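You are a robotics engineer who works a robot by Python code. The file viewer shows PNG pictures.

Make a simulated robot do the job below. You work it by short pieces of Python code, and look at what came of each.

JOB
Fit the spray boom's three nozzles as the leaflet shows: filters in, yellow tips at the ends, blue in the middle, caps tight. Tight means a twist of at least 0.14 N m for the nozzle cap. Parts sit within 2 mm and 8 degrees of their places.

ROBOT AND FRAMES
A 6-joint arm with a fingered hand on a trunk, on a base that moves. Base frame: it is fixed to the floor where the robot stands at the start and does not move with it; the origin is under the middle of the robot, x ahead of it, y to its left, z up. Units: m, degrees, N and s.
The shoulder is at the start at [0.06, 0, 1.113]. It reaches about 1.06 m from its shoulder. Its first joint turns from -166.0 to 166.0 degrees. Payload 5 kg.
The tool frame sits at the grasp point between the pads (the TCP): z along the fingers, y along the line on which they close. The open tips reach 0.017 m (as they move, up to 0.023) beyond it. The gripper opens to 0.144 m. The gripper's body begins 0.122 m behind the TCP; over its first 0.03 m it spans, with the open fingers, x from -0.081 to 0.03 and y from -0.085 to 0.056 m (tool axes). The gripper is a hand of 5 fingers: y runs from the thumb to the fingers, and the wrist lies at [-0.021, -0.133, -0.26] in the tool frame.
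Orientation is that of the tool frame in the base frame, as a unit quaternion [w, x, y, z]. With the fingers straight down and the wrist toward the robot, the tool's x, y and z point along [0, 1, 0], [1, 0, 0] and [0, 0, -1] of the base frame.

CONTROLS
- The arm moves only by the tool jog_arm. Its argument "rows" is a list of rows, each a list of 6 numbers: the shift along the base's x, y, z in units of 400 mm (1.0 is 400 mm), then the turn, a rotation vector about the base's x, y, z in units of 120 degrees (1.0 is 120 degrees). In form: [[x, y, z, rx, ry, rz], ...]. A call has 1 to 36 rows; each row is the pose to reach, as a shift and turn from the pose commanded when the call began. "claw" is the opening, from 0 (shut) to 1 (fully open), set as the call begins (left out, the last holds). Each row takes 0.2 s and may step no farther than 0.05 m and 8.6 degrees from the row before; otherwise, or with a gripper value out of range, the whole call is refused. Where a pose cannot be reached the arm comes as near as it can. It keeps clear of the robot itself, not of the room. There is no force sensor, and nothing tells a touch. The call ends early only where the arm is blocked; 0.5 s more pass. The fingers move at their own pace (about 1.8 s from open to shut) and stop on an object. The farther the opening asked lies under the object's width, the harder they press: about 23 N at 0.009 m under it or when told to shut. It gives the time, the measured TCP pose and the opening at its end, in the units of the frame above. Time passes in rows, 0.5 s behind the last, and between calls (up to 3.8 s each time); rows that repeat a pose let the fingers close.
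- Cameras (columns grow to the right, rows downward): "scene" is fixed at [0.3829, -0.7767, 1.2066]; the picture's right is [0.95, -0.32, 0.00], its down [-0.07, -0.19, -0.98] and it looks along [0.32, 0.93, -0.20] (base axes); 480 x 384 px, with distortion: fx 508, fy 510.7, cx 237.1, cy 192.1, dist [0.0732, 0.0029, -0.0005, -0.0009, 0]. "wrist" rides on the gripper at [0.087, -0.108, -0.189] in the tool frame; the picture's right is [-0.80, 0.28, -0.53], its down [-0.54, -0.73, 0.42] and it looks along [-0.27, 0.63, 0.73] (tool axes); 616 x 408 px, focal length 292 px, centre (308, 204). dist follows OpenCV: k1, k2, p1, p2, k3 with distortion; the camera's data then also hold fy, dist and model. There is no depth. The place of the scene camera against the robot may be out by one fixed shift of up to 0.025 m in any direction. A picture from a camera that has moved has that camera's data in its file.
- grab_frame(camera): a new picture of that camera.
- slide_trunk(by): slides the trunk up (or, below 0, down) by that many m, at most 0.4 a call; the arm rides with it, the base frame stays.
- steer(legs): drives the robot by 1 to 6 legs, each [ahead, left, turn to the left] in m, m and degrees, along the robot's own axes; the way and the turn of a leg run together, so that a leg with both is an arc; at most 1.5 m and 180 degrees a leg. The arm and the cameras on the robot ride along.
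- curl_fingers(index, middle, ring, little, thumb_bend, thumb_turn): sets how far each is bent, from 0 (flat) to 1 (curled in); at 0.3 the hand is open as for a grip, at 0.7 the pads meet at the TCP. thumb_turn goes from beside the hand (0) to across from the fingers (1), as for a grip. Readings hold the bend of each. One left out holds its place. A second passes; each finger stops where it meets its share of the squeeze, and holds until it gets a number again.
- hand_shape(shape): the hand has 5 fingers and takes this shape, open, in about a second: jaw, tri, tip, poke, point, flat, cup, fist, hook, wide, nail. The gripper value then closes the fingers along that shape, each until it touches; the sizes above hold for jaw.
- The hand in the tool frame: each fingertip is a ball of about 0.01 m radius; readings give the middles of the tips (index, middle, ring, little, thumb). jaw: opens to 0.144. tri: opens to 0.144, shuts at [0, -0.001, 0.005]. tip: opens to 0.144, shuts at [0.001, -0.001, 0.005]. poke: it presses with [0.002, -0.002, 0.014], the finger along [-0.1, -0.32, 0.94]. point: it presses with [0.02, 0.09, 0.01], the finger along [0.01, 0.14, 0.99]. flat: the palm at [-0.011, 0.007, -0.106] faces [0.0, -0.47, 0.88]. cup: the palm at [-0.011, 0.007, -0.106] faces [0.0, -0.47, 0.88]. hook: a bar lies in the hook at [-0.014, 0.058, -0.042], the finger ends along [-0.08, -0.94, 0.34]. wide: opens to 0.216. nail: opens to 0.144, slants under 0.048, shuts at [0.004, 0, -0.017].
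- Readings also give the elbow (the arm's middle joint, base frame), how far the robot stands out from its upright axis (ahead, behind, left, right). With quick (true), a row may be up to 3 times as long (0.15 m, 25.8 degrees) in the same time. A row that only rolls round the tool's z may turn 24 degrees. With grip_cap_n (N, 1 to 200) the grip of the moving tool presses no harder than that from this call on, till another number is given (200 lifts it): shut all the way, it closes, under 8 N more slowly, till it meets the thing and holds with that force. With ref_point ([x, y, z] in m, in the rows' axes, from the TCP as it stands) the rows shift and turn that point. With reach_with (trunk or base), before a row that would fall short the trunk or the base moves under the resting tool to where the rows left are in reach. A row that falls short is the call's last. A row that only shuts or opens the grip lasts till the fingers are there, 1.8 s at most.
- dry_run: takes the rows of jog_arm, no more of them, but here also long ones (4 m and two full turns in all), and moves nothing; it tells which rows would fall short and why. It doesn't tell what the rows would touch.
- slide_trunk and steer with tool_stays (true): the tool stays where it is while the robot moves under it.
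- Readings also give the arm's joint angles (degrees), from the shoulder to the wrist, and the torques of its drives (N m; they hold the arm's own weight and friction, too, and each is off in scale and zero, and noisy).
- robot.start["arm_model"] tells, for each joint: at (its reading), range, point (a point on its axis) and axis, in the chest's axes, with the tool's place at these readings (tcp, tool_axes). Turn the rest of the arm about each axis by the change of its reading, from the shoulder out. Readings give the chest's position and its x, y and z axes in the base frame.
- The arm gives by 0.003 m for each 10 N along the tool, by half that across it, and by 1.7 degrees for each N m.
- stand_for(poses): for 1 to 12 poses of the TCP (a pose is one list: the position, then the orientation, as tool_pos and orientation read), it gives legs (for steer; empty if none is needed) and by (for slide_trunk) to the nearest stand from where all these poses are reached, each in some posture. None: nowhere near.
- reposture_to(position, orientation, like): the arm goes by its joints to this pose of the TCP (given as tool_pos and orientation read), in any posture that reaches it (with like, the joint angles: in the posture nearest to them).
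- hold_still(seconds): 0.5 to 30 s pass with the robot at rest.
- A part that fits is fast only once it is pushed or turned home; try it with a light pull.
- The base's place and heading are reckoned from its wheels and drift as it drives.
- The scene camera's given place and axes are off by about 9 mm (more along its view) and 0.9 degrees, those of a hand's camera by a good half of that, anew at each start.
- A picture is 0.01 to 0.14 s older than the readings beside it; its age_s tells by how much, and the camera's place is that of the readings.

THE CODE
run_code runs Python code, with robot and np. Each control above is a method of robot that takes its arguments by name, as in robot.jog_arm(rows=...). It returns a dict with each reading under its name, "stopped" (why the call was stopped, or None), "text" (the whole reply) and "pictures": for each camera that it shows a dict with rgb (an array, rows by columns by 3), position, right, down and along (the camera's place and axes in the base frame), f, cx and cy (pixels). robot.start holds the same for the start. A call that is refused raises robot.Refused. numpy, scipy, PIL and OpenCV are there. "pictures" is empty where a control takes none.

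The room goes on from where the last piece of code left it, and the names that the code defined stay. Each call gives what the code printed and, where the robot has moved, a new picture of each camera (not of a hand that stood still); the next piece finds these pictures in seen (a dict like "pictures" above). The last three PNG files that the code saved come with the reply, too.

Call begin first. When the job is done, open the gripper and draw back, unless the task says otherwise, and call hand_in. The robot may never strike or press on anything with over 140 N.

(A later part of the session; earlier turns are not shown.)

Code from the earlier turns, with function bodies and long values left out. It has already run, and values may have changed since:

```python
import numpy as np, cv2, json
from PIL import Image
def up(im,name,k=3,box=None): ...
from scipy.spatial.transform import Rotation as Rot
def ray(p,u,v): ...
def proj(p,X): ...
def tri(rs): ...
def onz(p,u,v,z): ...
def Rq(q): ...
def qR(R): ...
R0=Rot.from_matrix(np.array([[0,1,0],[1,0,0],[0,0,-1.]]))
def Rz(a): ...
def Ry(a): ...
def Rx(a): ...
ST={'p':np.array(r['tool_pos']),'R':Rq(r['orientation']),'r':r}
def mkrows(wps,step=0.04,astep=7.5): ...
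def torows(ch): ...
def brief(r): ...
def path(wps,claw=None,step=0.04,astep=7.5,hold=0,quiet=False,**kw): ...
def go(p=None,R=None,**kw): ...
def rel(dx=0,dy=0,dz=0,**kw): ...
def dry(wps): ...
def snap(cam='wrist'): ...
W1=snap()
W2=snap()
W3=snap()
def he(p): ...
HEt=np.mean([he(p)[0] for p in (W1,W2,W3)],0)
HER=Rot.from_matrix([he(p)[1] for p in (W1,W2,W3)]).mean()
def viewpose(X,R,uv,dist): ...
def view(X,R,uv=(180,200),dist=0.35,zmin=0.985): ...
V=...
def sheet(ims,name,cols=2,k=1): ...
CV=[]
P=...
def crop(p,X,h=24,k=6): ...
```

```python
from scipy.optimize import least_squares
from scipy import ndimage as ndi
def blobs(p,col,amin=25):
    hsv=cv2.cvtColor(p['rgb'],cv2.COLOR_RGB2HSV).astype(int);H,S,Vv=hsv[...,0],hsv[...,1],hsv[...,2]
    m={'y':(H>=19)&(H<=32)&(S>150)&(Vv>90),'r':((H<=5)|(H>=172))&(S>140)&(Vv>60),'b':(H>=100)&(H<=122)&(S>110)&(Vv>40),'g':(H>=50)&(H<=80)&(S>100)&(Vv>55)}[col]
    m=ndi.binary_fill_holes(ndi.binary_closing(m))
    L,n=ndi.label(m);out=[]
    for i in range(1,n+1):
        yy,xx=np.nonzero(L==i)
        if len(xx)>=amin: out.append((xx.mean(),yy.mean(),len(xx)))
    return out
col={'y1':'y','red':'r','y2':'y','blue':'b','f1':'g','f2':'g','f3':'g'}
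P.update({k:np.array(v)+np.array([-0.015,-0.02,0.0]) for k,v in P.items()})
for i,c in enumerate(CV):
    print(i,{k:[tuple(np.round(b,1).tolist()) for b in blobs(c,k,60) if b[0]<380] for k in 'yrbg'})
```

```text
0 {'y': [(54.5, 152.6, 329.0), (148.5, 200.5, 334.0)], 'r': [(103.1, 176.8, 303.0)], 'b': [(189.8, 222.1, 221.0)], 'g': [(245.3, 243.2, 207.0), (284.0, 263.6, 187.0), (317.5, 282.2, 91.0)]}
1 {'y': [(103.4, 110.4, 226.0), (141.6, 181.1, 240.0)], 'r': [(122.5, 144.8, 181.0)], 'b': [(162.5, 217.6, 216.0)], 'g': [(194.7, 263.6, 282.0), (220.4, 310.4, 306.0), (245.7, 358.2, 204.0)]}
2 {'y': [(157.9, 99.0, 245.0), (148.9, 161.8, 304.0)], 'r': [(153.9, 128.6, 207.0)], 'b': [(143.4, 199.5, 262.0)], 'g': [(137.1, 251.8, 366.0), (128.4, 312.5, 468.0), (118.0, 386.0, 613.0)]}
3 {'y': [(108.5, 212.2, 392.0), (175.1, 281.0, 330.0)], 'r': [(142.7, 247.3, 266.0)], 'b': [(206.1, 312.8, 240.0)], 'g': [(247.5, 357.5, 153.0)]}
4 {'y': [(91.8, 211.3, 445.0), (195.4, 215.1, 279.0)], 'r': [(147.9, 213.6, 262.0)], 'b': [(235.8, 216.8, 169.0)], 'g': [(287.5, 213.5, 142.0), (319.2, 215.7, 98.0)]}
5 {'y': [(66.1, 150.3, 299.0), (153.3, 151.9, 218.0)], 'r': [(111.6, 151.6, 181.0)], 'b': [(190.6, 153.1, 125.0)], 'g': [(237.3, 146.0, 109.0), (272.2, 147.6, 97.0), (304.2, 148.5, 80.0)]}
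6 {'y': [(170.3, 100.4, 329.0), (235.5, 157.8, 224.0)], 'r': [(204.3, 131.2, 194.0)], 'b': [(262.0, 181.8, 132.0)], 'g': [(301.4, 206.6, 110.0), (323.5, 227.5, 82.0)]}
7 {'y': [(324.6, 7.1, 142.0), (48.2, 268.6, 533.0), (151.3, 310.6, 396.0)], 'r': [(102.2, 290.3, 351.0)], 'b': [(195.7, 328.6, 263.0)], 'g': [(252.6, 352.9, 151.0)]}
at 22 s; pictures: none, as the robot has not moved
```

```python
# correct the commanded-pose bookkeeping by the mean reading error
ALL=[W2,W3]+CV
dp=np.mean([c['tp']-c['cp'] for c in ALL],0);dr=Rot.from_rotvec(np.mean([(c['tR']*c['cR'].inv()).as_rotvec() for c in ALL],0))
print(dp,np.degrees(dr.as_rotvec()))
for c in ALL: c['cp']=c['cp']+dp;c['cR']=dr*c['cR']
ST['p']=ST['p']+dp;ST['R']=dr*ST['R']
HEt0=np.mean([he(p)[0] for p in ALL],0);HER0=Rot.from_matrix([he(p)[1] for p in ALL]).mean();print(HEt0)
handmask=np.full((408,616),255,np.uint8)
cv2.fillPoly(handmask,[np.array([[300,190],[330,150],[385,112],[420,98],[470,108],[616,150],[616,408],[510,408],[470,300],[370,360],[280,408],[235,408],[238,365],[270,325],[315,290],[335,235],[330,215]])],0)
sift=cv2.SIFT_create(contrastThreshold=0.02)
def feats(c):
    g=cv2.resize(cv2.cvtColor(c['rgb'],cv2.COLOR_RGB2GRAY),None,fx=2,fy=2,interpolation=cv2.INTER_CUBIC)
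    k,d=sift.detectAndCompute(g,cv2.resize(handmask,None,fx=2,fy=2,interpolation=cv2.INTER_NEAREST))
    c['kp']=(np.array([x.pt for x in k])-0.25-0.5)/2; d=np.sqrt(d/(d.sum(1,keepdims=True)+1e-6));c['de']=d.astype(np.float32)
for c in ALL: feats(c)
def campose(c,t=None,R=None):
    t=HEt if t is None else t;R=HER if R is None else R
    return c['cp']+c['cR'].apply(t),c['cR']*R
def rays(c,uv):
    o,R=campose(c);uv=np.atleast_2d(uv)
    d=R.apply(np.c_[(uv[:,0]-308)/292.1,(uv[:,1]-204)/292.1,np.ones(len(uv))]);return o,d/np.linalg.norm(d,axis=1,keepdims=True)
HEt,HER=HEt0,HER0
def tracks(ALL,tol=0.02):
    par={}
    def find(a):
        while par.setdefault(a,a)!=a: a=par[a]
        return a
    bf=cv2.BFMatcher()
    for i in range(len(ALL)):
        for j in range(i+1,len(ALL)):
            a,b=ALL[i],ALL[j]
            ms=[m for m,n in bf.knnMatch(a['de'],b['de'],k=2) if m.distance<0.72*n.distance]
            for m in ms:
                o1,d1=rays(a,a['kp'][m.queryIdx]);o2,d2=rays(b,b['kp'][m.trainIdx])
                n=np.cross(o2-o1,d1[0]);n/=np.linalg.norm(n)
                if abs(n@d2[0])<tol: par[find((i,m.queryIdx))]=find((j,m.trainIdx))
    T={}
    for a in list(par): T.setdefault(find(a),[]).append(a)
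    out=[]
    for t in T.values():
        if len(t)<3 or len({i for i,_ in t})<len(t): continue
        ob=[(i,ALL[i]['kp'][k]) for i,k in t]
        rs=[(rays(ALL[i],uv)[0],rays(ALL[i],uv)[1][0]) for i,uv in ob]
        X,e=tri(rs)
        ds=[(X-o)@d for o,d in rs]
        if min(ds)<0.1 or max(ds)>8 or max(np.array(e)/ds)>0.025: continue
        out.append((X,ob))
    return out
TR=tracks(ALL);print(len(TR),sum(len(t[1]) for t in TR),np.bincount([i for t in TR for i,_ in t[1]]))
```

```text
[-4.74150758e-04  1.40257086e-03 -4.62379947e-06] [-0.00249473  0.20717151  0.05749329]
[ 0.08664948 -0.10682488 -0.18826824]
313 1140 [ 55 133 143 139  46 176  87  74  80 207]
at 22 s; pictures: none, as the robot has not moved
```

```python
from scipy.sparse import lil_matrix
BL={'y1':{0:(54.5,152.6),1:(103.4,110.4),2:(157.9,99.0),3:(108.5,212.2),4:(91.8,211.3),5:(66.1,150.3),6:(170.3,100.4),7:(48.2,268.6)},
'y2':{0:(148.5,200.5),1:(141.6,181.1),2:(148.9,161.8),3:(175.1,281.0),4:(195.4,215.1),5:(153.3,151.9),6:(235.5,157.8),7:(151.3,310.6)},
'red':{0:(103.1,176.8),1:(122.5,144.8),2:(153.9,128.6),3:(142.7,247.3),4:(147.9,213.6),5:(111.6,151.6),6:(204.3,131.2),7:(102.2,290.3)},
'blue':{0:(189.8,222.1),1:(162.5,217.6),2:(143.4,199.5),3:(206.1,312.8),4:(235.8,216.8),5:(190.6,153.1),6:(262.0,181.8),7:(195.7,328.6)},
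'f1':{0:(245.3,243.2),1:(194.7,263.6),2:(137.1,251.8),4:(287.5,213.5),5:(237.3,146.0),6:(301.4,206.6)},
'f2':{0:(284.0,263.6),1:(220.4,310.4),2:(128.4,312.5),5:(272.2,147.6)},
'f3':{2:(118.0,386.0),5:(304.2,148.5)}}
TB=[]
for k,o in BL.items():
    ob=[(i+2,np.array(uv)) for i,uv in o.items()]
    TB.append((tri([(rays(ALL[i],uv)[0],rays(ALL[i],uv)[1][0]) for i,uv in ob])[0],ob))
def BA(ALL,TT,sp=0.0005,sr=0.1,fitf=True):
    n=len(ALL);I=np.array([i for t in TT for i,_ in t[1]]);J=np.array([j for j,t in enumerate(TT) for _ in t[1]]);UV=np.array([uv for t in TT for _,uv in t[1]])
    cp=np.array([c['cp'] for c in ALL]);cR=Rot.concatenate([c['cR'] for c in ALL])
    x0=np.r_[np.zeros(9+6*n),np.array([t[0] for t in TT]).ravel()*1000]
    def un(x):
        t=HEt0+x[:3]/1000;R=Rot.from_rotvec(np.radians(x[3:6]))*HER0;e=x[9:9+6*n].reshape(n,6)
        return t,R,e,x[9+6*n:].reshape(-1,3)/1000
    def res(x):
        t,R,e,X=un(x);tR=Rot.from_rotvec(np.radians(e[:,3:]))*cR;o=cp+e[:,:3]/1000+tR.apply(t);Rc=(tR*R).as_matrix()
        q=np.einsum('nij,ni->nj',Rc[I],X[J]-o[I]);f=292.1+x[6]
        r=(np.c_[f*q[:,0]/q[:,2]+308+x[7],f*q[:,1]/q[:,2]+204+x[8]]-UV).ravel()/0.4
        r=np.sign(r)*np.sqrt(4*np.log1p(r*r/4))
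        return np.r_[r,x[:3]/5,x[3:6]/0.6,x[6]/(2 if fitf else .01),(x[7:9]+0.5)/0.5,(e/np.r_[[sp*1000]*3,[sr]*3]).ravel()]
    m=len(I);Sp=lil_matrix((2*m+9+6*n,len(x0)),dtype=int)
    for k in range(m):
        Sp[2*k:2*k+2,:9]=1;Sp[2*k:2*k+2,9+6*I[k]:15+6*I[k]]=1;Sp[2*k:2*k+2,9+6*n+3*J[k]:12+6*n+3*J[k]]=1
    for k in range(9+6*n):Sp[2*m+k,k]=1
    from scipy.optimize._numdiff import approx_derivative,group_columns
    from scipy.sparse.linalg import spsolve
    import scipy.sparse as sps
    Sp=Sp.tocsr();gr=group_columns(Sp);x=x0.copy();lam=1e-3;r0=res(x)
    for it in range(80):
        Jm=approx_derivative(res,x,method='2-point',abs_step=1e-4,sparsity=(Sp,gr));H=(Jm.T@Jm).tocsc();g=Jm.T@r0
        while True:
            d=-spsolve(H+lam*sps.diags(H.diagonal()+1e-9),g);r1=res(x+d)
            if r1@r1<r0@r0 or lam>1e6: break
            lam*=5
        imp=r0@r0-r1@r1;x=x+d;r0=r1;lam=max(lam/5,1e-9)
        if imp<1e-3: break
    C=np.linalg.inv(H.toarray()+1e-9*np.eye(len(x)))
    print('it',it,'he',x[:9].round(2),'sd',np.sqrt(np.diag(C))[:9].round(2),'med res',np.median(np.abs(r0[:2*m]))*0.4)
    return x,un(x)
x,(t,R,e,X)=BA(ALL,TB+TR)
print(e.round(2));print(dict(zip(BL,X[:7].round(4).tolist())))
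```

```text
it 11 he [-4.15 -0.24  0.75  0.09  0.39  0.26 -0.02 -0.82 -0.72] sd [0.56 0.52 0.88 0.08 0.07 0.08 0.41 0.28 0.26] med res 0.08160235491075214
[[ 0.31  0.29 -0.34  0.03  0.23  0.05]
 [-0.37 -0.8   0.31  0.05 -0.2   0.13]
 [-0.39  0.85  0.48  0.23 -0.16 -0.15]
 [-0.12  1.13  0.89  0.26  0.02  0.09]
 [ 0.47 -0.58 -0.19 -0.02 -0.12  0.14]
 [ 0.59  0.49 -0.4  -0.3  -0.34  0.02]
 [ 0.34  0.82 -0.22 -0.04  0.2   0.04]
 [-0.1  -0.17  0.73  0.05 -0.26  0.02]
 [-0.41 -1.14 -0.5  -0.24  0.12 -0.1 ]
 [-0.33 -0.89 -0.75  0.07  0.4  -0.14]]
{'y1': [0.7786, 0.1296, 0.8733], 'y2': [0.7825, 0.0395, 0.8734], 'red': [0.7807, 0.0849, 0.8729], 'blue': [0.7845, -0.0055, 0.8726], 'f1': [0.7869, -0.0655, 0.8896], 'f2': [0.789, -0.1156, 0.8892], 'f3': [0.791, -0.1662, 0.8887]}
at 22 s; pictures: none, as the robot has not moved
```

```python
def fuse(c):
    Rc=Rot.from_matrix(np.c_[c['right'],c['down'],c['along']])
    R2=Rc*HER0.inv();Rm=Rot.concatenate([c['tR'],R2]).mean()
    p2=c['position']-Rm.apply(HEt0)
    return p2,R2,Rm
for c,ee in zip(ALL,e):
    p2,R2,Rm=fuse(c);pf=c['cp']+ee[:3]/1000;Rf=Rot.from_rotvec(np.radians(ee[3:]))*c['cR']
    print(((c['tp']-pf)*1000).round(1),((p2-pf)*1000).round(1),np.degrees((c['tR']*Rf.inv()).as_rotvec()).round(2),np.degrees((R2*Rf.inv()).as_rotvec()).round(2))
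def setprior(c):
    if 'cmdp' not in c: c['cmdp'],c['cmdR']=c['cp'].copy(),c['cR']
    p2,R2,Rm=fuse(c)
    c['cp']=0.45*c['tp']+0.3*p2+0.25*c['cmdp'];c['cR']=Rm
for c in ALL:setprior(c)
x,(t,R,e,X)=BA(ALL,TB+TR,0.0005,0.06)
print(e.round(2));print(dict(zip(BL,X[:7].round(4).tolist())))
```

```text
[ 0.6  0.3 -0.7] [ 0.9  0.2 -0.4] [-0.11  0.11 -0.12] [-0.22  0.09 -0.08]
[-1.3 -0.3 -0. ] [-1.5 -0.9 -1.3] [-0.01  0.07 -0.01] [-0.03 -0.1   0.06]
[-0.1  0.8  1.7] [-0.1 -0.3  0.2] [0.02 0.03 0.09] [ 0.04  0.12 -0.06]
[-1.1  0.1 -0.1] [-0.4 -0.5 -0.3] [-0.    0.02 -0.02] [-0.03  0.06  0.07]
[-1.   0.6  0.3] [-1.2 -1.9  0.4] [-0.07  0.05  0.1 ] [-0.07  0.02 -0.07]
[ 0.8 -0.9  0. ] [ 1.4  0.3 -1. ] [ 0.02  0.11 -0.09] [-0.01  0.12 -0.01]
[ 0.5 -0.5  0.8] [0.9 0.5 0.3] [0.06 0.   0.06] [ 0.07 -0.03 -0.06]
[ 0.4 -0.5 -1.1] [ 0.6 -0.4  0.8] [ 0.03 -0.18  0.07] [ 0.02 -0.2   0.07]
[ 1.   0.3 -0.4] [1.8 1.  0.2] [-0.04 -0.02 -0.08] [-0.08  0.06  0.01]
[ 0.2  0.2 -0.5] [1.  0.3 0.4] [-0.01 -0.09 -0.08] [ 0.15 -0.04 -0.1 ]
it 24 he [-4.12 -0.65  3.13 -0.04  0.24  0.45  0.1  -0.59 -0.65] sd [0.5  0.49 0.86 0.06 0.05 0.07 0.37 0.27 0.25] med res 0.0780043798583398
[[ 0.04 -0.07 -0.18  0.01  0.01  0.01]
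 [-0.1  -0.27  0.36 -0.02  0.01  0.  ]
 [-0.05  0.13 -0.36 -0.   -0.07 -0.02]
 [ 0.29  0.37  0.46  0.03  0.02  0.02]
 [ 0.14 -0.14 -0.15 -0.01  0.01  0.02]
 [-0.12  0.38  0.07 -0.01 -0.05 -0.02]
 [ 0.3   0.19 -0.31 -0.04 -0.04 -0.  ]
 [-0.06  0.12  0.32  0.04  0.04 -0.02]
 [-0.41 -0.04 -0.18  0.    0.01 -0.  ]
 [-0.03 -0.67 -0.03 -0.    0.08  0.04]]
{'y1': [0.7792, 0.1284, 0.8718], 'y2': [0.7828, 0.0386, 0.872], 'red': [0.7811, 0.0838, 0.8714], 'blue': [0.7847, -0.0064, 0.8713], 'f1': [0.7869, -0.0663, 0.8883], 'f2': [0.7888, -0.1163, 0.8879], 'f3': [0.7907, -0.1667, 0.8876]}
at 22 s; pictures: none, as the robot has not moved
```

```python
def commit(ALL,x,t,R,e):
    global HEt,HER,FC
    HEt,HER=t,R;FC=(292.1+x[6],308+x[7],204+x[8])
    for c,ee in zip(ALL,e):
        c['fp']=c['cp']+ee[:3]/1000;c['fR']=Rot.from_rotvec(np.radians(ee[3:]))*c['cR']
def cam(c):
    if c.get('cam')=='scene':
        return dict(SCN,rgb=c['rgb'])
    if 'cmdp' not in c:setprior(c)
    p,R=c.get('fp',c['cp']),c.get('fR',c['cR'])
    M=(R*HER).as_matrix()
    return dict(position=p+R.apply(HEt),right=M[:,0],down=M[:,1],along=M[:,2],f=FC[0],cx=FC[1],cy=FC[2],rgb=c['rgb'])
commit(ALL,x,t,R,e)
P={k:X[i] for i,k in enumerate(BL)}
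n3,ee=tri([ray(cam(CV[0]),140.5,61),ray(cam(CV[3]),205,156),ray(cam(CV[5]),80,48),ray(cam(CV[7]),124.5,174)]);print(n3,ee)
P['n3']=n3
capA,ee=tri([ray(cam(CV[5]),299,212),ray(cam(W1),252,301)]);print(capA,ee)
o,d=ray(cam(W2),54,297);print(o+d*(n3[2]-o[2])/d[2])
print(onz(cam(W1),60,243,capA[2]))
sheet([crop(cam(CV[i]),P[n],22,6) for i in (0,1,2,3,4,5) for n in ('y1','blue','f1','f2','n3')],'a.png',5)
```

```text
[0.86440567 0.10948553 0.9492301 ] [np.float64(0.001107441708255949), np.float64(0.0002686785870625509), np.float64(0.0009573954522190052), np.float64(0.001150882464148198)]
[ 0.69440022 -0.14486866  0.86089496] [np.float64(0.0011057569754522878), np.float64(0.001105756975452377)]
[0.86152932 0.3595042  0.9492301 ]
[0.6386599  0.16104212 0.86089496]
at 22 s; pictures: a.png
```

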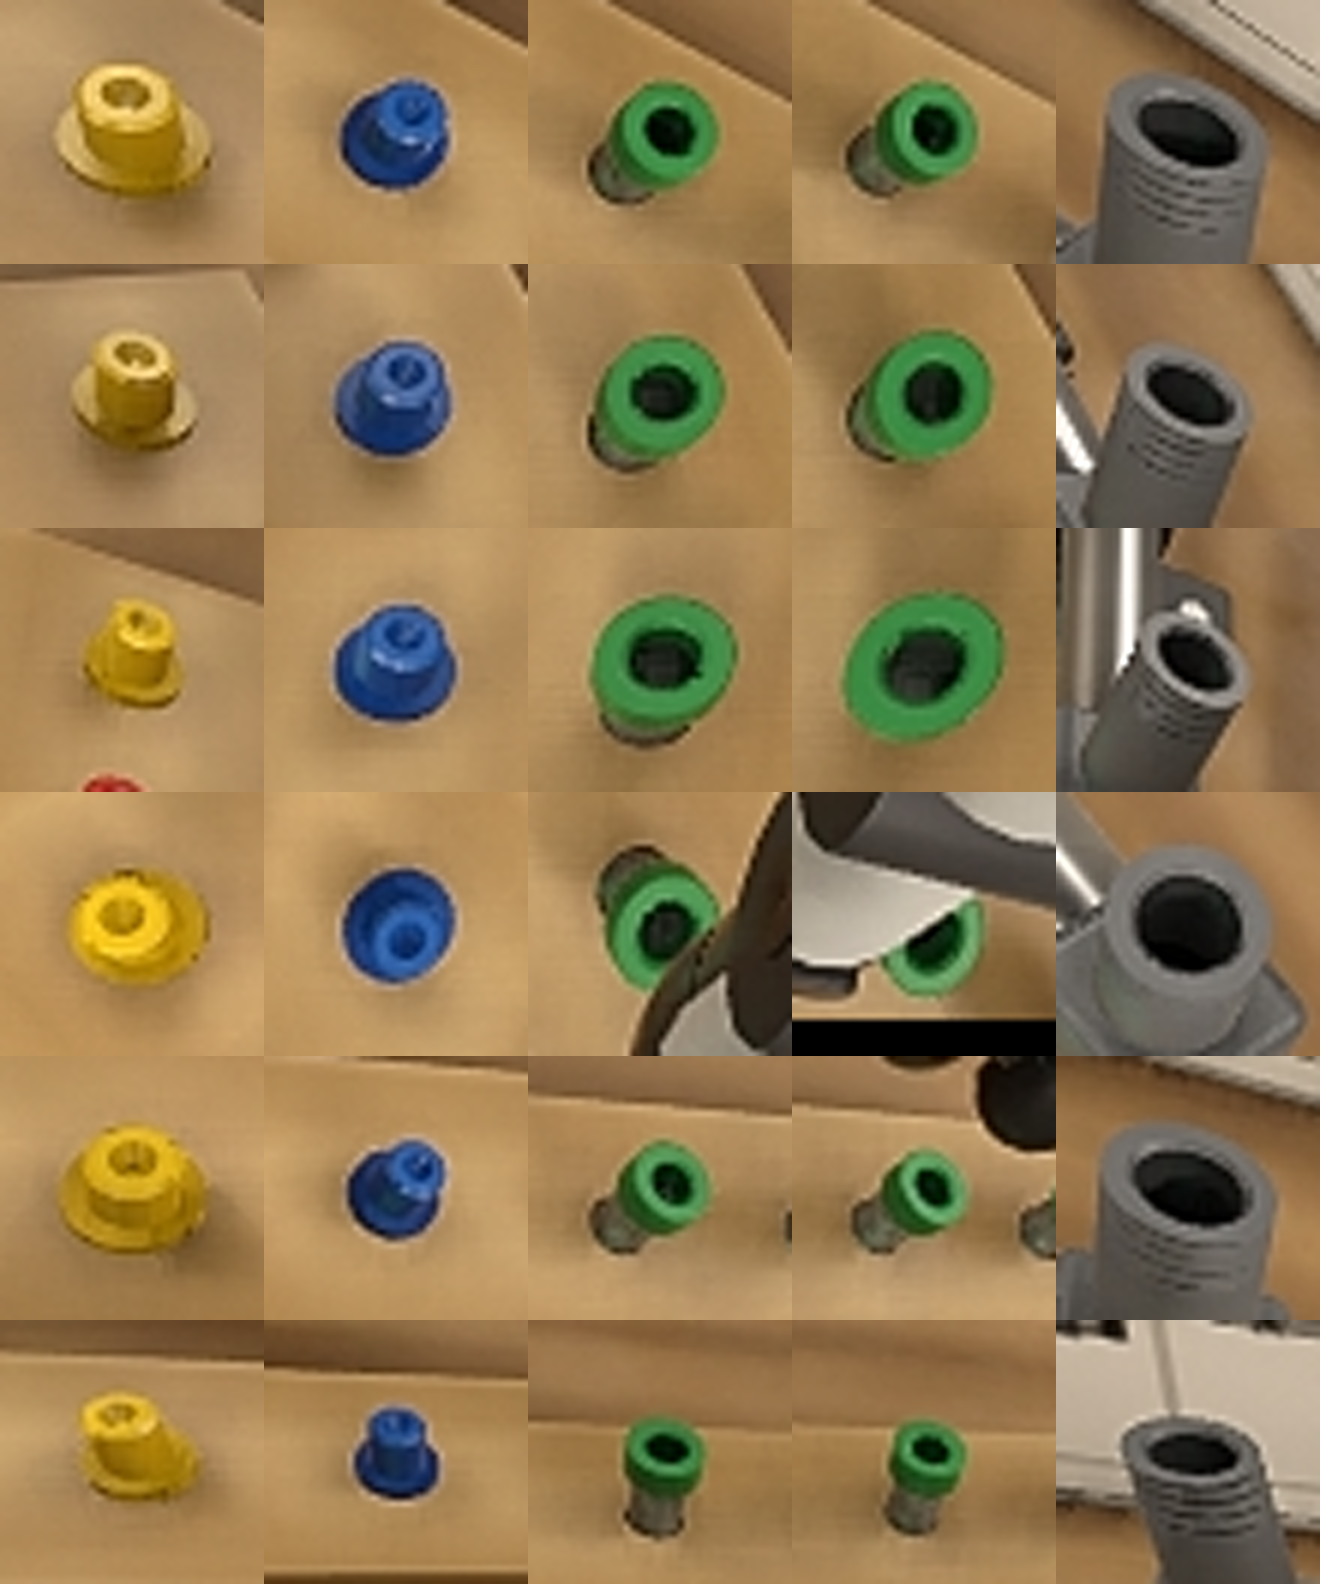

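```python
Lbr,ee=tri([ray(cam(CV[0]),248,114),ray(cam(CV[7]),275,159),ray(cam(W3),218,345)]);print(Lbr,ee)
Ltr,ee=tri([ray(cam(CV[2]),561,143),ray(cam(CV[1]),473,0)]);print(Ltr,ee)
pl=np.array([X[7+j] for j in range(len(TR))]);pl=pl[(pl[:,0]>0.98)&(pl[:,0]<1.25)&(pl[:,2]>0.86)&(pl[:,1]>-0.02)&(pl[:,1]<0.5)]
A_=np.c_[np.ones(len(pl)),pl[:,1],pl[:,2]-0.85];co=np.linalg.lstsq(A_,pl[:,0],rcond=None)[0];print(co,pl.min(0),pl.max(0),len(pl))
P['n2']=np.array([0.8615,0.3595,0.949]);P['n1']=np.array([0.8586,0.6095,0.949]);P['capA']=capA;P['capB']=np.array([0.6387,0.161,0.861]);P['capC']=np.array([0.79,0.55,0.861])
V2=[view(P['capB'],R0,(200,230),0.3,0.96),view(P['capB'],Rz(45)*R0,(200,230),0.3,0.96),view(P['n2'],Rz(45)*R0,(220,200),0.3,1.02),view(P['n2'],R0,(220,200),0.3,1.02),
view(P['n2'],Rz(-20)*Ry(15)*R0,(200,260),0.3,1.03),view(P['n1'],Rz(-20)*Ry(15)*R0,(220,200),0.3,1.03),view(P['n1'],R0,(230,180),0.3,1.02),view(P['n1'],Rz(45)*R0,(240,180),0.3,1.02),view(P['n1'],Rz(45)*Ry(-25)*R0,(230,200),0.3,1.03)]
for p,R in V2:print(p.round(3))
dry([([0.8,-0.03,1.02],R0)]+V2[:5])
```

```text
[0.99752646 0.01131498 0.85403649] [np.float64(0.0023086128681552927), np.float64(0.0015160001328866088), np.float64(0.0009599078989795945)]
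[1.40858733 0.14553204 1.08349754] [np.float64(0.011391799608121339), np.float64(0.011391799608121414)]
[ 0.99362589 -0.04945415  0.57995478] [0.99416087 0.00330464 0.86077942] [1.12949989 0.29295555 1.10703559] 226
[0.611 0.085 0.961]
[0.673 0.088 0.961]
[0.878 0.267 1.023]
[0.808 0.283 1.023]
[0.865 0.293 1.04 ]
[0.802 0.549 1.034]
[0.778 0.53  1.023]
[0.846 0.497 1.023]
[0.798 0.458 1.031]
every row is in reach
fingertips at the last pose, as now bent (base frame): [[0.941, 0.275, 1.013], [0.933, 0.251, 1.012], [0.927, 0.229, 1.018], [0.923, 0.207, 1.045], [0.789, 0.321, 1.058]]
at 22 s; pictures: scene, wrist
```

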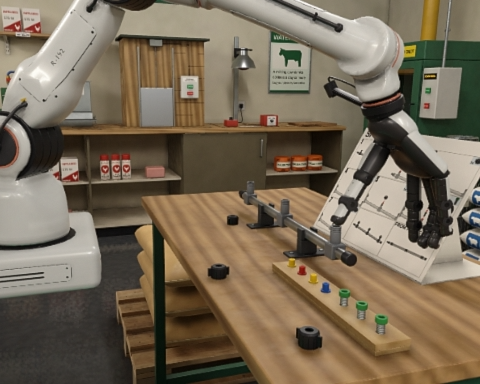

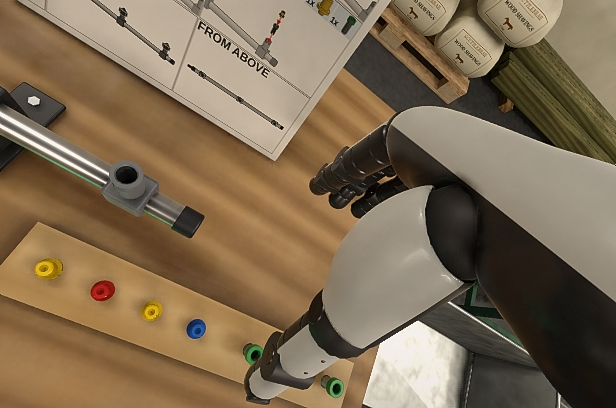

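```python
go([0.8,-0.03,1.02],R0,quiet=True)
CV2=[]
for i,(p,R) in enumerate(V2):
    if i==2: go([0.72,0.15,1.04],quiet=True)
    if i==5: dry(V2[5:])
    r=go(p,R,hold=1);print(r['joint angles']);CV2.append(snap());CV2[-1]['r']=r
sheet([c['rgb'][:,:460] for c in CV2],'a.png',3)
```

```text
t 24.7 pos [0.6152, 0.0812, 0.9611] err mm [ 3.8 -3.3  0.6] rot err [ 0.   -0.32 -0.08] w 0.1437 stop None
[44.8, -15.5, 0.0, 147.1, 44.9, 36.5, -97.0]
t 26.4 pos [0.6781, 0.0837, 0.9619] err mm [ 4.6 -3.9  1.4] rot err [-0.21  0.09  0.08] w 0.1437 stop None
[41.7, 7.1, 0.0, 123.3, 27.5, 66.5, -132.8]
t 28.9 pos [0.883, 0.2654, 1.0215] err mm [ 5.3 -2.1 -1.3] rot err [-0.23  0.34 -0.03] w 0.1442 stop None
[11.1, 18.0, 0.0, 99.2, 26.4, 56.2, -94.8]
t 30.7 pos [0.8116, 0.282, 1.024] err mm [ 3.7 -0.9  1.2] rot err [ 0.16 -0.    0.32] w 0.1442 stop None
[-0.3, -2.1, 0.0, 124.0, -6.9, 24.3, -5.0]
t 32.1 pos [0.871, 0.2903, 1.0411] err mm [ 6.2 -2.4  1. ] rot err [-0.09 -0.05  0.05] w 0.1442 stop None
[-3.7, 14.8, 0.0, 97.3, -26.8, 56.2, 15.5]
every row is in reach
fingertips at the last pose, as now bent (base frame): [[0.849, 0.515, 1.061], [0.868, 0.499, 1.061], [0.883, 0.481, 1.067], [0.889, 0.456, 1.09], [0.75, 0.403, 0.994]]
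t 34.7 pos [0.8064, 0.5473, 1.0337] err mm [ 4.7 -1.4 -0.4] rot err [0.   0.01 0.04] w 0.1442 stop None
[-32.0, 18.1, 0.0, 93.7, -38.8, 65.7, 44.5]
t 35.9 pos [0.7809, 0.5279, 1.0224] err mm [ 3.2 -2.5 -0.2] rot err [ 0.08 -0.24  0.16] w 0.1442 stop None
[-34.2, 5.2, 0.0, 115.9, -48.8, 38.3, 52.9]
t 37.7 pos [0.8506, 0.4963, 1.0242] err mm [ 4.7 -1.   1.2] rot err [-0.11  0.04  0.18] w 0.1442 stop None
[-14.6, 14.5, 0.0, 104.0, 23.8, 38.4, -63.8]
t 39.5 pos [0.8015, 0.4562, 1.0325] err mm [ 3.2 -1.5  1.3] rot err [0.   0.06 0.23] w 0.1442 stop None
[-3.1, 1.1, 0.0, 132.2, 89.7, 42.5, -136.9]
at 40 s; pictures: scene, wrist, a.png
```

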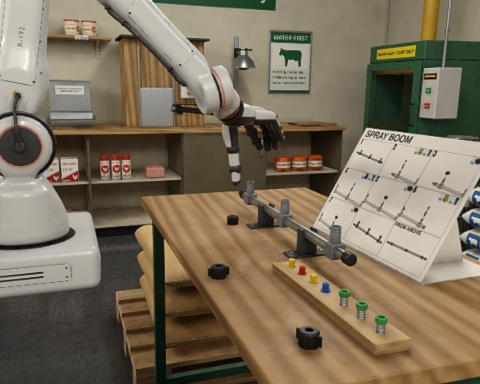

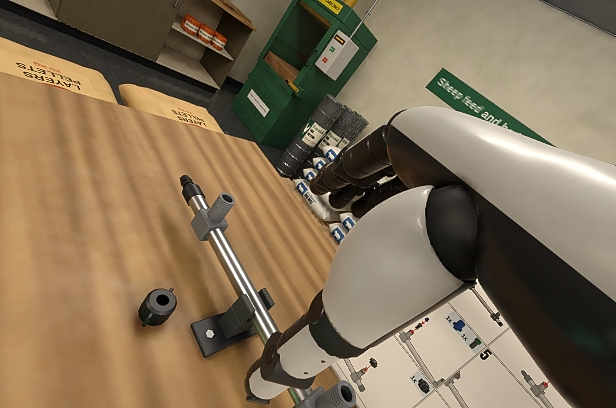

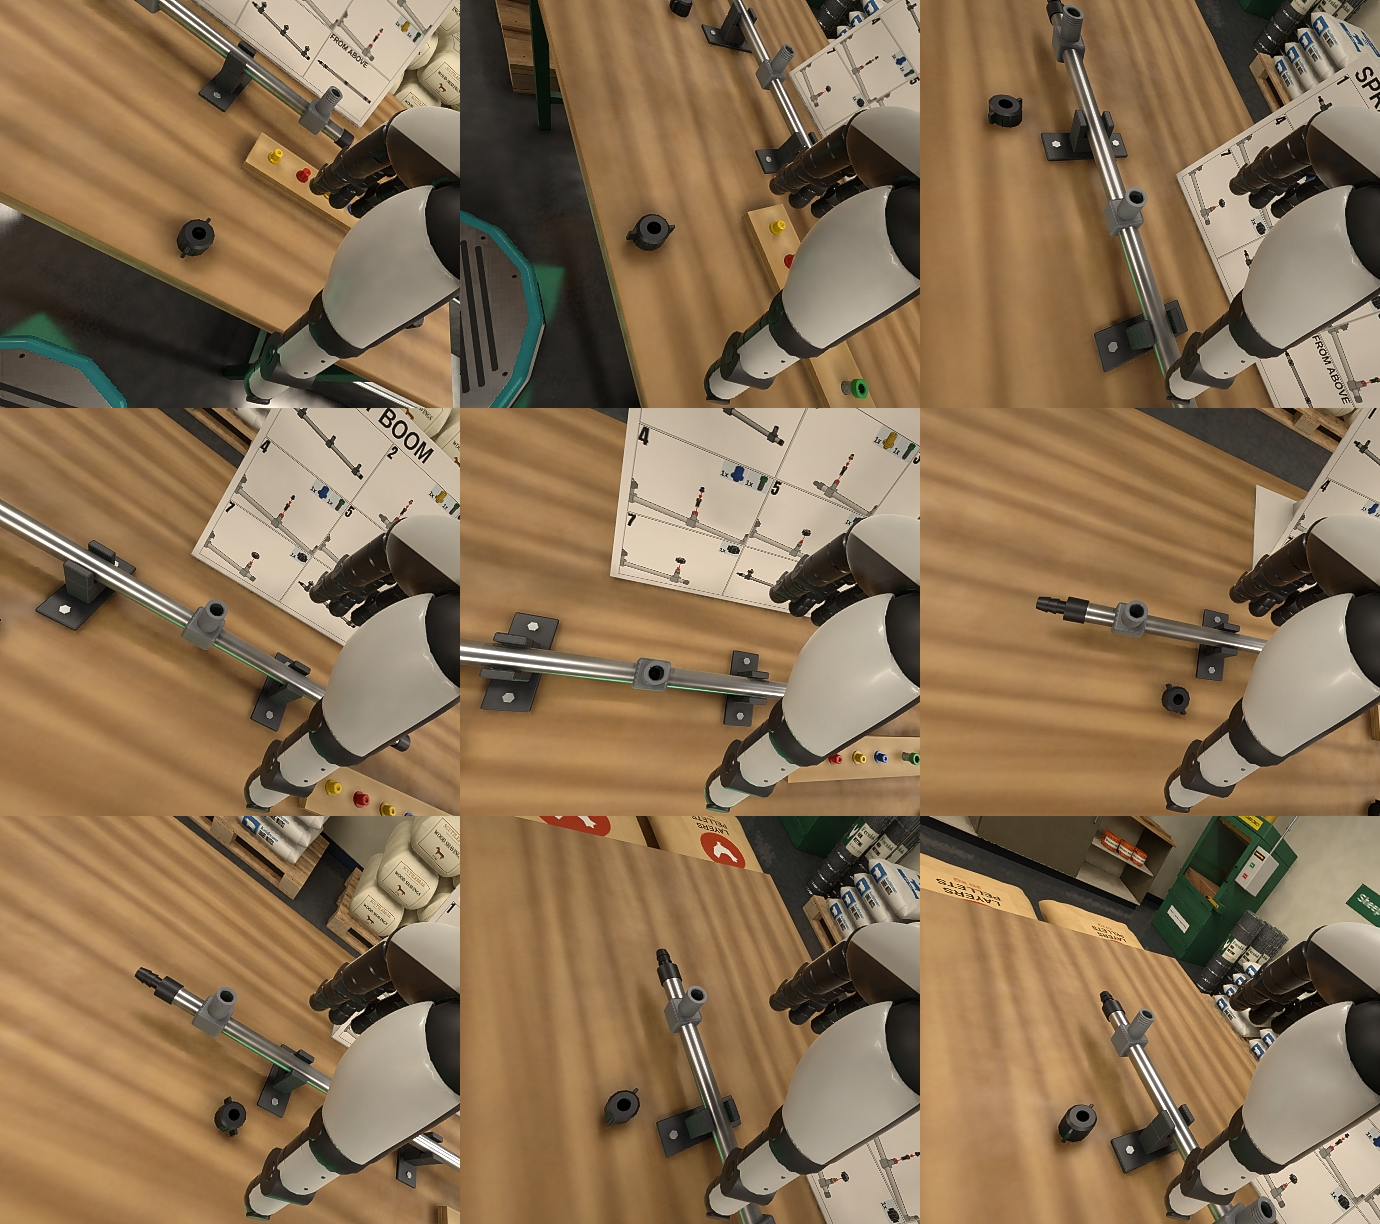

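```python
dp=np.mean([c['tp']-c['cp'] for c in CV2],0);dr=Rot.from_rotvec(np.mean([(c['tR']*c['cR'].inv()).as_rotvec() for c in CV2],0))
print(dp,np.degrees(dr.as_rotvec()))
for c in CV2: c['cp']=c['cp']+dp;c['cR']=dr*c['cR'];setprior(c);feats(c)
ST['p']=ST['p']+dp;ST['R']=dr*ST['R']
ALL=[W2,W3]+CV+CV2
def hidden(u,v): return not(8<u<608 and 8<v<400) or handmask[int(v),int(u)]==0
def samp(g,uv): return ndi.map_coordinates(g,[uv[...,1],uv[...,0]],order=1,mode='nearest')
def gray(c): return cv2.cvtColor(c['rgb'],cv2.COLOR_RGB2GRAY).astype(float)
def darkc(c,X,rad=0.006,search=6,sign=1,out=1.35):
    # centre of a horizontal dark disc: slide the projected ellipse over the picture
    k=cam(c);u0=proj(k,X);g=gray(c)
    if hidden(*u0): return None
    a=np.linspace(0,2*np.pi,40,endpoint=False);cir=np.c_[np.cos(a),np.sin(a),0*a]
    ins=[proj(k,X+cir*rad*f) for f in (0.6,0.8,0.93)];ous=[proj(k,X+cir*rad*f) for f in (1.07,1.2,out)]
    ins=np.concatenate(ins);ous=np.concatenate(ous)
    best=np.zeros(2)
    for s_,n in ((1,search),(0.2,5),(0.05,4)):
        D=best+np.stack(np.meshgrid(np.arange(-n,n+1)*s_,np.arange(-n,n+1)*s_),-1).reshape(-1,2)
        lg=np.log(g+15)
        sc=sign*(samp(lg,ous[None]+D[:,None]).mean(1)-samp(lg,ins[None]+D[:,None]).mean(1));best=D[sc.argmax()]
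    return u0+best,sc.max()
MK={}
for n in ('n1','n2','n3'):
    ob=[]
    for i,c in enumerate(ALL):
        if (P[n]-cam(c)['position'])@cam(c)['along']<0.05: continue
        o=darkc(c,P[n],0.0058)
        if o and o[1]>0.35: ob.append((i,o[0]))
    Xn,ee=tri([ray(cam(ALL[i]),*uv) for i,uv in ob]);print(n,Xn.round(4),[i for i,_ in ob],(np.array(ee)*1000).round(1));MK[n]=(Xn,ob)
```

```text
[ 0.00437331 -0.00212832  0.00053271] [-0.04338179 -0.00790727  0.10651679]
n1 [0.8596 0.6099 0.9484] [12, 15, 16, 17, 18] [0.4 1.4 0.5 1.4 0.8]
n2 [0.862  0.3595 0.9483] [0, 11, 12, 13, 14, 18] [0.8 1.4 1.  0.9 1.2 0.8]
n3 [0.8639 0.1092 0.949 ] [1, 2, 3, 4, 5, 6, 7, 8, 9, 10] [0.7 0.8 1.  0.5 0.3 0.2 0.5 0.5 1.  0.8]
at 40 s; pictures: none, as the robot has not moved
```

```python
init={'b1':[(12,(136.5,143.5)),(14,(49,289)),(17,(214,318.5))],'b2':[(12,(195.5,143)),(14,(73,218))],'b3':[(12,(193,347)),(14,(280,308)),(13,(269,306.5))],'b4':[(14,(287,253)),(5,(150,70))]}
for n,ob in init.items():
    Xn,ee=tri([ray(cam(ALL[i]),*uv) for i,uv in ob]);ob=[]
    for i,c in enumerate(ALL):
        if (Xn-cam(c)['position'])@cam(c)['along']<0.05: continue
        o=darkc(c,Xn,0.0052,4,-1,1.5)
        if o and o[1]>0.75: ob.append((i,o[0]))
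    Xn,ee=tri([ray(cam(ALL[i]),*uv) for i,uv in ob]);print(n,Xn.round(4),[i for i,_ in ob],(np.array(ee)*1000).round(1));MK[n]=(Xn,ob)
init={'capB':[(10,(199,233)),(11,(194,227))],'capC':[(12,(87,104)),(15,(258,291)),(17,(166,288))],'capA':[(7,(299,212)),(8,(306,303))]}
for n,ob in init.items():
    Xn,ee=tri([ray(cam(ALL[i]),*uv) for i,uv in ob]);print(Xn,ee);ob=[]
    for i,c in enumerate(ALL):
        if (Xn-cam(c)['position'])@cam(c)['along']<0.05: continue
        o=darkc(c,Xn,0.006,4,1,1.5)
        if o and o[1]>0.4: ob.append((i,o[0]))
    P[n]=Xn
    if len(ob)>1:
        Xn,ee=tri([ray(cam(ALL[i]),*uv) for i,uv in ob]);print(n,Xn.round(4),[i for i,_ in ob],(np.array(ee)*1000).round(1));MK[n]=(Xn,ob)
TR=tracks(ALL,0.008);print(len(TR),np.bincount([i for t in TR for i,_ in t[1]]))
TT=list(MK.values())+TB+TR
x,(t,R,e,X)=BA(ALL,TT,0.0005,0.06)
commit(ALL,x,t,R,e)
print(e.round(2))
for j,n in enumerate(list(MK)+list(BL)):
    P[n]=X[j];print(n,X[j].round(4),[np.round(proj(cam(ALL[i]),X[j])-uv,1).tolist() for i,uv in TT[j][1]])
```

```text
b1 [0.8246 0.4854 0.8575] [12, 13, 18] [0.4 0.7 0.5]
Traceback (most recent call last):
  File "code19", line 9, in <module>
    Xn,ee=tri([ray(cam(ALL[i]),*uv) for i,uv in ob]);print(n,Xn.round(4),[i for i,_ in ob],(np.array(ee)*1000).round(1));MK[n]=(Xn,ob)
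          ~~~^^^^^^^^^^^^^^^^^^^^^^^^^^^^^^^^^^^^^^^
  File "code2", line 23, in tri
    X=np.linalg.solve(A,b)
numpy.linalg.LinAlgError: Singular matrix
at 40 s; pictures: none, as the robot has not moved
```

```python
init={'b1':[(12,(136.5,143.5)),(14,(49,289)),(17,(214,318.5))],'b2':[(12,(195.5,143)),(14,(73,218))],'b3':[(12,(193,347)),(14,(280,308)),(13,(269,306.5))],'b4':[(14,(287,253)),(5,(150,70))],
'capB':[(10,(199,233)),(11,(194,227))],'capC':[(12,(87,104)),(15,(258,291)),(17,(166,288))],'capA':[(7,(299,212)),(8,(306,303))]}
for n,ob in init.items():
    Xn,ee=tri([ray(cam(ALL[i]),*uv) for i,uv in ob]);print(n,Xn.round(4),(np.array(ee)*1000).round(1));ob=[];P[n]=Xn;scs=[]
    for i,c in enumerate(ALL):
        if (Xn-cam(c)['position'])@cam(c)['along']<0.05: continue
        o=darkc(c,Xn,0.0046,3,-1,1.6) if n[0]=='b' else darkc(c,Xn,0.0058,3,1,1.5)
        if o: scs.append((i,round(o[1],2)))
        if o and o[1]>(0.6 if n[0]=='b' else 0.4): ob.append((i,o[0]))
    print(scs)
    if len(ob)>1:
        Xn,ee=tri([ray(cam(ALL[i]),*uv) for i,uv in ob]);print('  ',Xn.round(4),[i for i,_ in ob],(np.array(ee)*1000).round(1));MK[n]=(Xn,ob)
TR=tracks(ALL,0.008);print(len(TR),np.bincount([i for t in TR for i,_ in t[1]]))
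TT=list(MK.values())+TB+TR
x,(t,R,e,X)=BA(ALL,TT,0.0005,0.06)
commit(ALL,x,t,R,e)
print(e.round(2))
for j,n in enumerate(list(MK)+list(BL)):
    P[n]=X[j];print(n,X[j].round(4),[np.round(proj(cam(ALL[i]),X[j])-uv,1).tolist() for i,uv in TT[j][1]])
```

```text
b1 [0.8245 0.483  0.8606] [0.4 0.5 0.4]
[(11, np.float64(0.6)), (12, np.float64(0.93)), (13, np.float64(1.02)), (14, np.float64(0.83)), (15, np.float64(0.71)), (16, np.float64(0.73)), (17, np.float64(0.77)), (18, np.float64(0.98))]
   [0.8241 0.4846 0.8583] [12, 13, 14, 15, 16, 17, 18] [0.6 0.7 0.6 0.6 0.3 0.9 0.6]
b2 [0.898  0.4841 0.8588] [0.4 0.4]
[(11, np.float64(0.18)), (12, np.float64(0.74)), (13, np.float64(0.29)), (14, np.float64(0.82)), (15, np.float64(0.59)), (16, np.float64(0.18)), (17, np.float64(0.09)), (18, np.float64(0.37))]
   [0.8978 0.4844 0.8597] [12, 14] [0.2 0.2]
b3 [0.8264 0.2344 0.8596] [1.2 0.9 1.2]
[(3, np.float64(0.87)), (4, np.float64(0.68)), (5, np.float64(0.94)), (10, np.float64(0.6)), (11, np.float64(0.68)), (12, np.float64(0.75)), (13, np.float64(0.72)), (14, np.float64(0.7)), (16, np.float64(0.63))]
   [0.8267 0.2347 0.8581] [3, 4, 5, 11, 12, 13, 14, 16] [0.5 0.2 0.3 0.6 0.8 0.3 1.  1. ]
b4 [0.8995 0.2342 0.8603] [0.2 0.2]
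[(0, np.float64(0.24)), (2, np.float64(0.25)), (3, np.float64(0.24)), (4, np.float64(0.44)), (5, np.float64(0.9)), (9, np.float64(0.94)), (10, np.float64(0.1)), (12, np.float64(0.14)), (13, np.float64(0.24)), (14, np.float64(0.67))]
   [0.9001 0.2349 0.8595] [5, 9, 14] [0.1 0.2 0.2]
capB [0.6338 0.1568 0.8744] [0.4 0.4]
[(8, np.float64(1.0)), (10, np.float64(0.99)), (11, np.float64(1.2))]
   [0.6337 0.1574 0.8739] [8, 10, 11] [1.  0.2 0.8]
capC [0.782  0.53   0.8721] [0.6 2.  1.4]
[(12, np.float64(1.14)), (15, np.float64(0.83)), (16, np.float64(0.99)), (17, np.float64(1.19)), (18, np.float64(1.48))]
   [0.7808 0.5305 0.8724] [12, 15, 16, 17, 18] [0.2 0.2 0.2 0.8 0.6]
capA [ 0.6895 -0.1429  0.8675] [0.4 0.4]
[(7, np.float64(0.95))]
761 [277 294 170 171 130 218  98  86 112 241 126 156 155 174 173 100  60  82
  97]
it 79 he [-3.42 -1.08  3.36 -0.14  0.14  0.49 -0.04 -0.48 -0.53] sd [0.32 0.31 0.59 0.03 0.03 0.03 0.2  0.15 0.15] med res 0.08924102580578974
[[ 0.13 -0.04 -0.78 -0.01 -0.01 -0.04]
 [-0.08 -0.31  0.25 -0.03  0.01  0.02]
 [-0.11 -0.01 -0.47  0.02 -0.08 -0.02]
 [ 0.55  0.31  0.17  0.03  0.04  0.03]
 [ 0.19  0.12 -0.54 -0.04  0.01 -0.03]
 [-0.02  0.14 -0.2  -0.   -0.04 -0.03]
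 [ 0.13  0.02 -0.19 -0.04 -0.06  0.01]
 [ 0.13  0.14  0.42  0.02  0.03  0.02]
 [-0.08 -0.54 -0.03  0.04  0.1   0.01]
 [-0.11 -0.86  0.07 -0.01  0.11  0.02]
 [-0.05  0.65  0.61 -0.01 -0.1   0.03]
 [ 0.14  0.51 -0.16 -0.04  0.01  0.02]
 [-0.29 -0.17  0.24 -0.    0.09 -0.04]
 [-0.02 -0.68  0.13 -0.01 -0.04 -0.09]
 [ 0.33  0.47 -0.19  0.01 -0.01  0.01]
 [-0.28  0.07  0.89  0.04 -0.08  0.04]
 [-0.08  0.12  0.43 -0.05 -0.    0.05]
 [-0.27  0.43 -0.42  0.05  0.    0.02]
 [-0.22 -0.34 -0.2  -0.06 -0.02 -0.08]]
n1 [0.8597 0.6103 0.9482] [[-0.2, 0.2], [0.9, -0.8], [0.2, -0.1], [-0.4, -0.7], [-0.5, 0.1]]
n2 [0.8618 0.3594 0.9484] [[0.3, -0.5], [-0.7, 0.1], [-0.6, -0.4], [0.3, -0.3], [2.1, 0.1], [-0.3, 0.1]]
n3 [0.8637 0.1093 0.9493] [[1.0, -0.1], [-1.0, -0.1], [0.4, 0.7], [0.2, 0.2], [-0.5, -0.3], [0.1, -0.2], [-0.4, 0.2], [0.2, 0.4], [-1.6, 0.1], [0.4, 0.7]]
b1 [0.8243 0.4847 0.8581] [[-0.1, 0.1], [0.0, -0.1], [-0.1, 0.0], [0.1, -0.2], [0.1, 0.1], [0.1, -0.0], [-0.1, 0.1]]
b2 [0.8983 0.4853 0.8586] [[0.0, 0.0], [-0.0, 0.0]]
b3 [0.8267 0.2347 0.8585] [[-0.1, 0.1], [-0.1, 0.0], [0.1, -0.0], [0.2, -0.1], [-0.1, -0.0], [-0.1, -0.1], [-0.1, -0.0], [0.2, 0.1]]
b4 [0.9005 0.2352 0.8587] [[0.1, 0.1], [-0.0, -0.1], [-0.0, 0.1]]
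capB [-4.2257 -2.6703 16.6247] [[-0.1, -0.0], [-92.5, 8.3], [4.9, 42.9]]
capC [0.7806 0.5306 0.8725] [[-0.0, 0.0], [0.0, 0.2], [0.1, 0.2], [0.4, -0.4], [-0.1, 0.1]]
y1 [0.7793 0.1283 0.872 ] [[-0.6, -1.2], [0.5, -0.4], [-0.1, 0.5], [-0.1, -0.1], [0.4, -0.3], [0.4, 0.4], [-0.0, 0.7], [-0.3, -0.1]]
y2 [0.7828 0.0386 0.8722] [[0.0, -0.1], [0.8, -1.1], [0.2, -0.2], [0.1, 0.3], [0.3, 0.1], [-0.2, 0.6], [-0.4, 0.3], [-0.1, 0.0]]
red [0.7812 0.0838 0.8716] [[0.0, 0.2], [0.3, -0.4], [-0.1, 0.2], [-0.1, -0.1], [0.1, -0.3], [0.1, 0.2], [0.1, 0.1], [-0.3, -0.0]]
blue [ 0.7846 -0.0063  0.8717] [[-0.0, -0.0], [0.1, -0.5], [0.4, -0.3], [0.2, 0.5], [-0.0, 0.2], [0.1, 0.5], [-0.4, 0.1], [0.2, 0.1]]
f1 [ 0.7867 -0.0661  0.8889] [[-0.0, -0.0], [0.0, 0.1], [0.0, -0.0], [-0.1, 0.2], [-0.1, 0.2], [0.3, -0.2]]
f2 [ 0.7885 -0.116   0.8887] [[0.1, 0.2], [-0.1, 0.1], [0.1, -0.0], [-0.2, -0.1]]
f3 [ 0.7903 -0.1662  0.889 ] [[-0.0, 0.0], [-0.1, -0.0]]
at 40 s; pictures: none, as the robot has not moved
```

```python
MK2={k:v for k,v in MK.items() if k[0]=='b' or k=='capC'}
TR=[(X[len(MK)+7+j],t_[1]) for j,t_ in enumerate(TR) if np.linalg.norm(X[len(MK)+7+j]-t_[0])<0.3 and max(np.linalg.norm(proj(cam(ALL[i]),X[len(MK)+7+j])-uv) for i,uv in t_[1])<1.2]
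TT=list(MK2.values())+TB+TR
x,(t,R,e,X)=BA(ALL,TT,0.0005,0.06);commit(ALL,x,t,R,e)
for j,n in enumerate(list(MK2)+list(BL)): P[n]=X[j]
MAP=[(X[j],TT[j][1]) for j in range(len(TT))];nMK=len(MK2)+7
P['capB']=MK['capB'][0]
AA=np.linspace(0,2*np.pi,48,endpoint=False);CIR=np.c_[np.cos(AA),np.sin(AA),0*AA]
def ocrop(k,X,curves=(),h=22,z=7,pts=()):
    u,v=np.round(proj(k,np.array(X)) if len(X)==3 else X).astype(int);im=crop(k,(u,v),h,z).copy()
    for cu in curves:
        q=(np.atleast_2d(proj(k,cu))-[u-h,v-h]+0.5)*z-0.5
        for w in q: cv2.circle(im,(int(round(w[0])),int(round(w[1]))),1,(255,0,255),-1)
    for cu in pts:
        w=(proj(k,cu)-[u-h,v-h]+0.5)*z-0.5;cv2.drawMarker(im,(int(round(w[0])),int(round(w[1]))),(0,255,255),cv2.MARKER_CROSS,9)
    return im
def edges(k,X,r,fn,sgn,w=2.0,ax=None):
    # look along the radius of a level circle for the strongest edge of the given sign
    C=CIR if ax is None else ax.apply(CIR)
    g=fn(k['rgb']);a=proj(k,X+C*r);tg=np.roll(a,-1,0)-np.roll(a,1,0);nr=np.c_[tg[:,1],-tg[:,0]];nr/=np.linalg.norm(nr,axis=1,keepdims=True)
    nr*=np.sign(((a-a.mean(0))*nr).sum(1))[:,None]
    ss=np.arange(-w-0.5,w+0.51,0.1);pr=ndi.map_coordinates(g,[a[:,None,1]+nr[:,None,1]*ss,a[:,None,0]+nr[:,None,0]*ss],order=3,mode='nearest')
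    gr=(pr[:,10:]-pr[:,:-10])*sgn if sgn else np.abs(pr[:,10:]-pr[:,:-10]);j=gr.argmax(1);s_=ss[5:-5][j];st=gr.max(1)
    st[(j==0)|(j==gr.shape[1]-1)]=0
    return a+nr*s_[:,None],nr,st
fg=lambda im:cv2.cvtColor(im,cv2.COLOR_RGB2GRAY).astype(float)
def fitcirc(ks,X,specs,iters=4,fixr=False,fixz=False,w=2.0,thr=8):
    X=np.array(X,float);rs=np.array([s_[0] for s_ in specs]);
    for it in range(iters):
        E=[[edges(k,X+[0,0,sp[3] if len(sp)>3 else 0],r,sp[1],sp[2],w if it<2 else 1.2) for r,sp in zip(rs,specs)] for k in ks]
        def res(v):
            o=[]
            for k,Ek in zip(ks,E):
                for r,sp,(q,nr,st) in zip(v[3:],specs,Ek):
                    o.append(((proj(k,v[:3]/1000+[0,0,sp[3] if len(sp)>3 else 0]+CIR*r/1000)-q)*nr).sum(1)*(st>thr))
            o.append((v[3:]-rs*1000)*(100 if fixr else 0.01));o.append([(v[2]-X[2]*1000)*(100 if fixz else 0.01)])
            return np.concatenate(o)
        so=least_squares(res,np.r_[X,rs]*1000,loss='cauchy',f_scale=0.3);X=so.x[:3]/1000;rs=so.x[3:]/1000
    f=so.fun[so.fun!=0]
    return X,rs,np.median(np.abs(f))
fsat=lambda im:(im[...,0].astype(float)-im[...,2])
ims=[]
for n in ('n1','n2','n3'):
    ks=[cam(ALL[i]) for i,_ in MK[n][1]]
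    Xn,rs,m=fitcirc(ks,P[n],[(0.0065,fg,1),(0.0102,fg,0)]);print(n,Xn.round(4),rs.round(4),m);P[n]=Xn
    ims+=[ocrop(k,Xn,[Xn+CIR*r for r in rs],20,7) for k in ks[:5]]
sheet(ims,'a.png',5)
```

```text
it 25 he [-3.48 -1.15  2.95 -0.13  0.14  0.49  0.15 -0.37 -0.56] sd [0.35 0.32 0.61 0.04 0.03 0.03 0.22 0.17 0.16] med res 0.08158678583749202
n1 [0.86   0.6104 0.9491] [0.0071 0.0109] 0.26825170438186646
n2 [0.8624 0.3599 0.9491] [0.0069 0.011 ] 0.20538191982957876
n3 [0.8647 0.1099 0.9493] [0.0069 0.011 ] 0.29929002688664214
at 40 s; pictures: a.png
```

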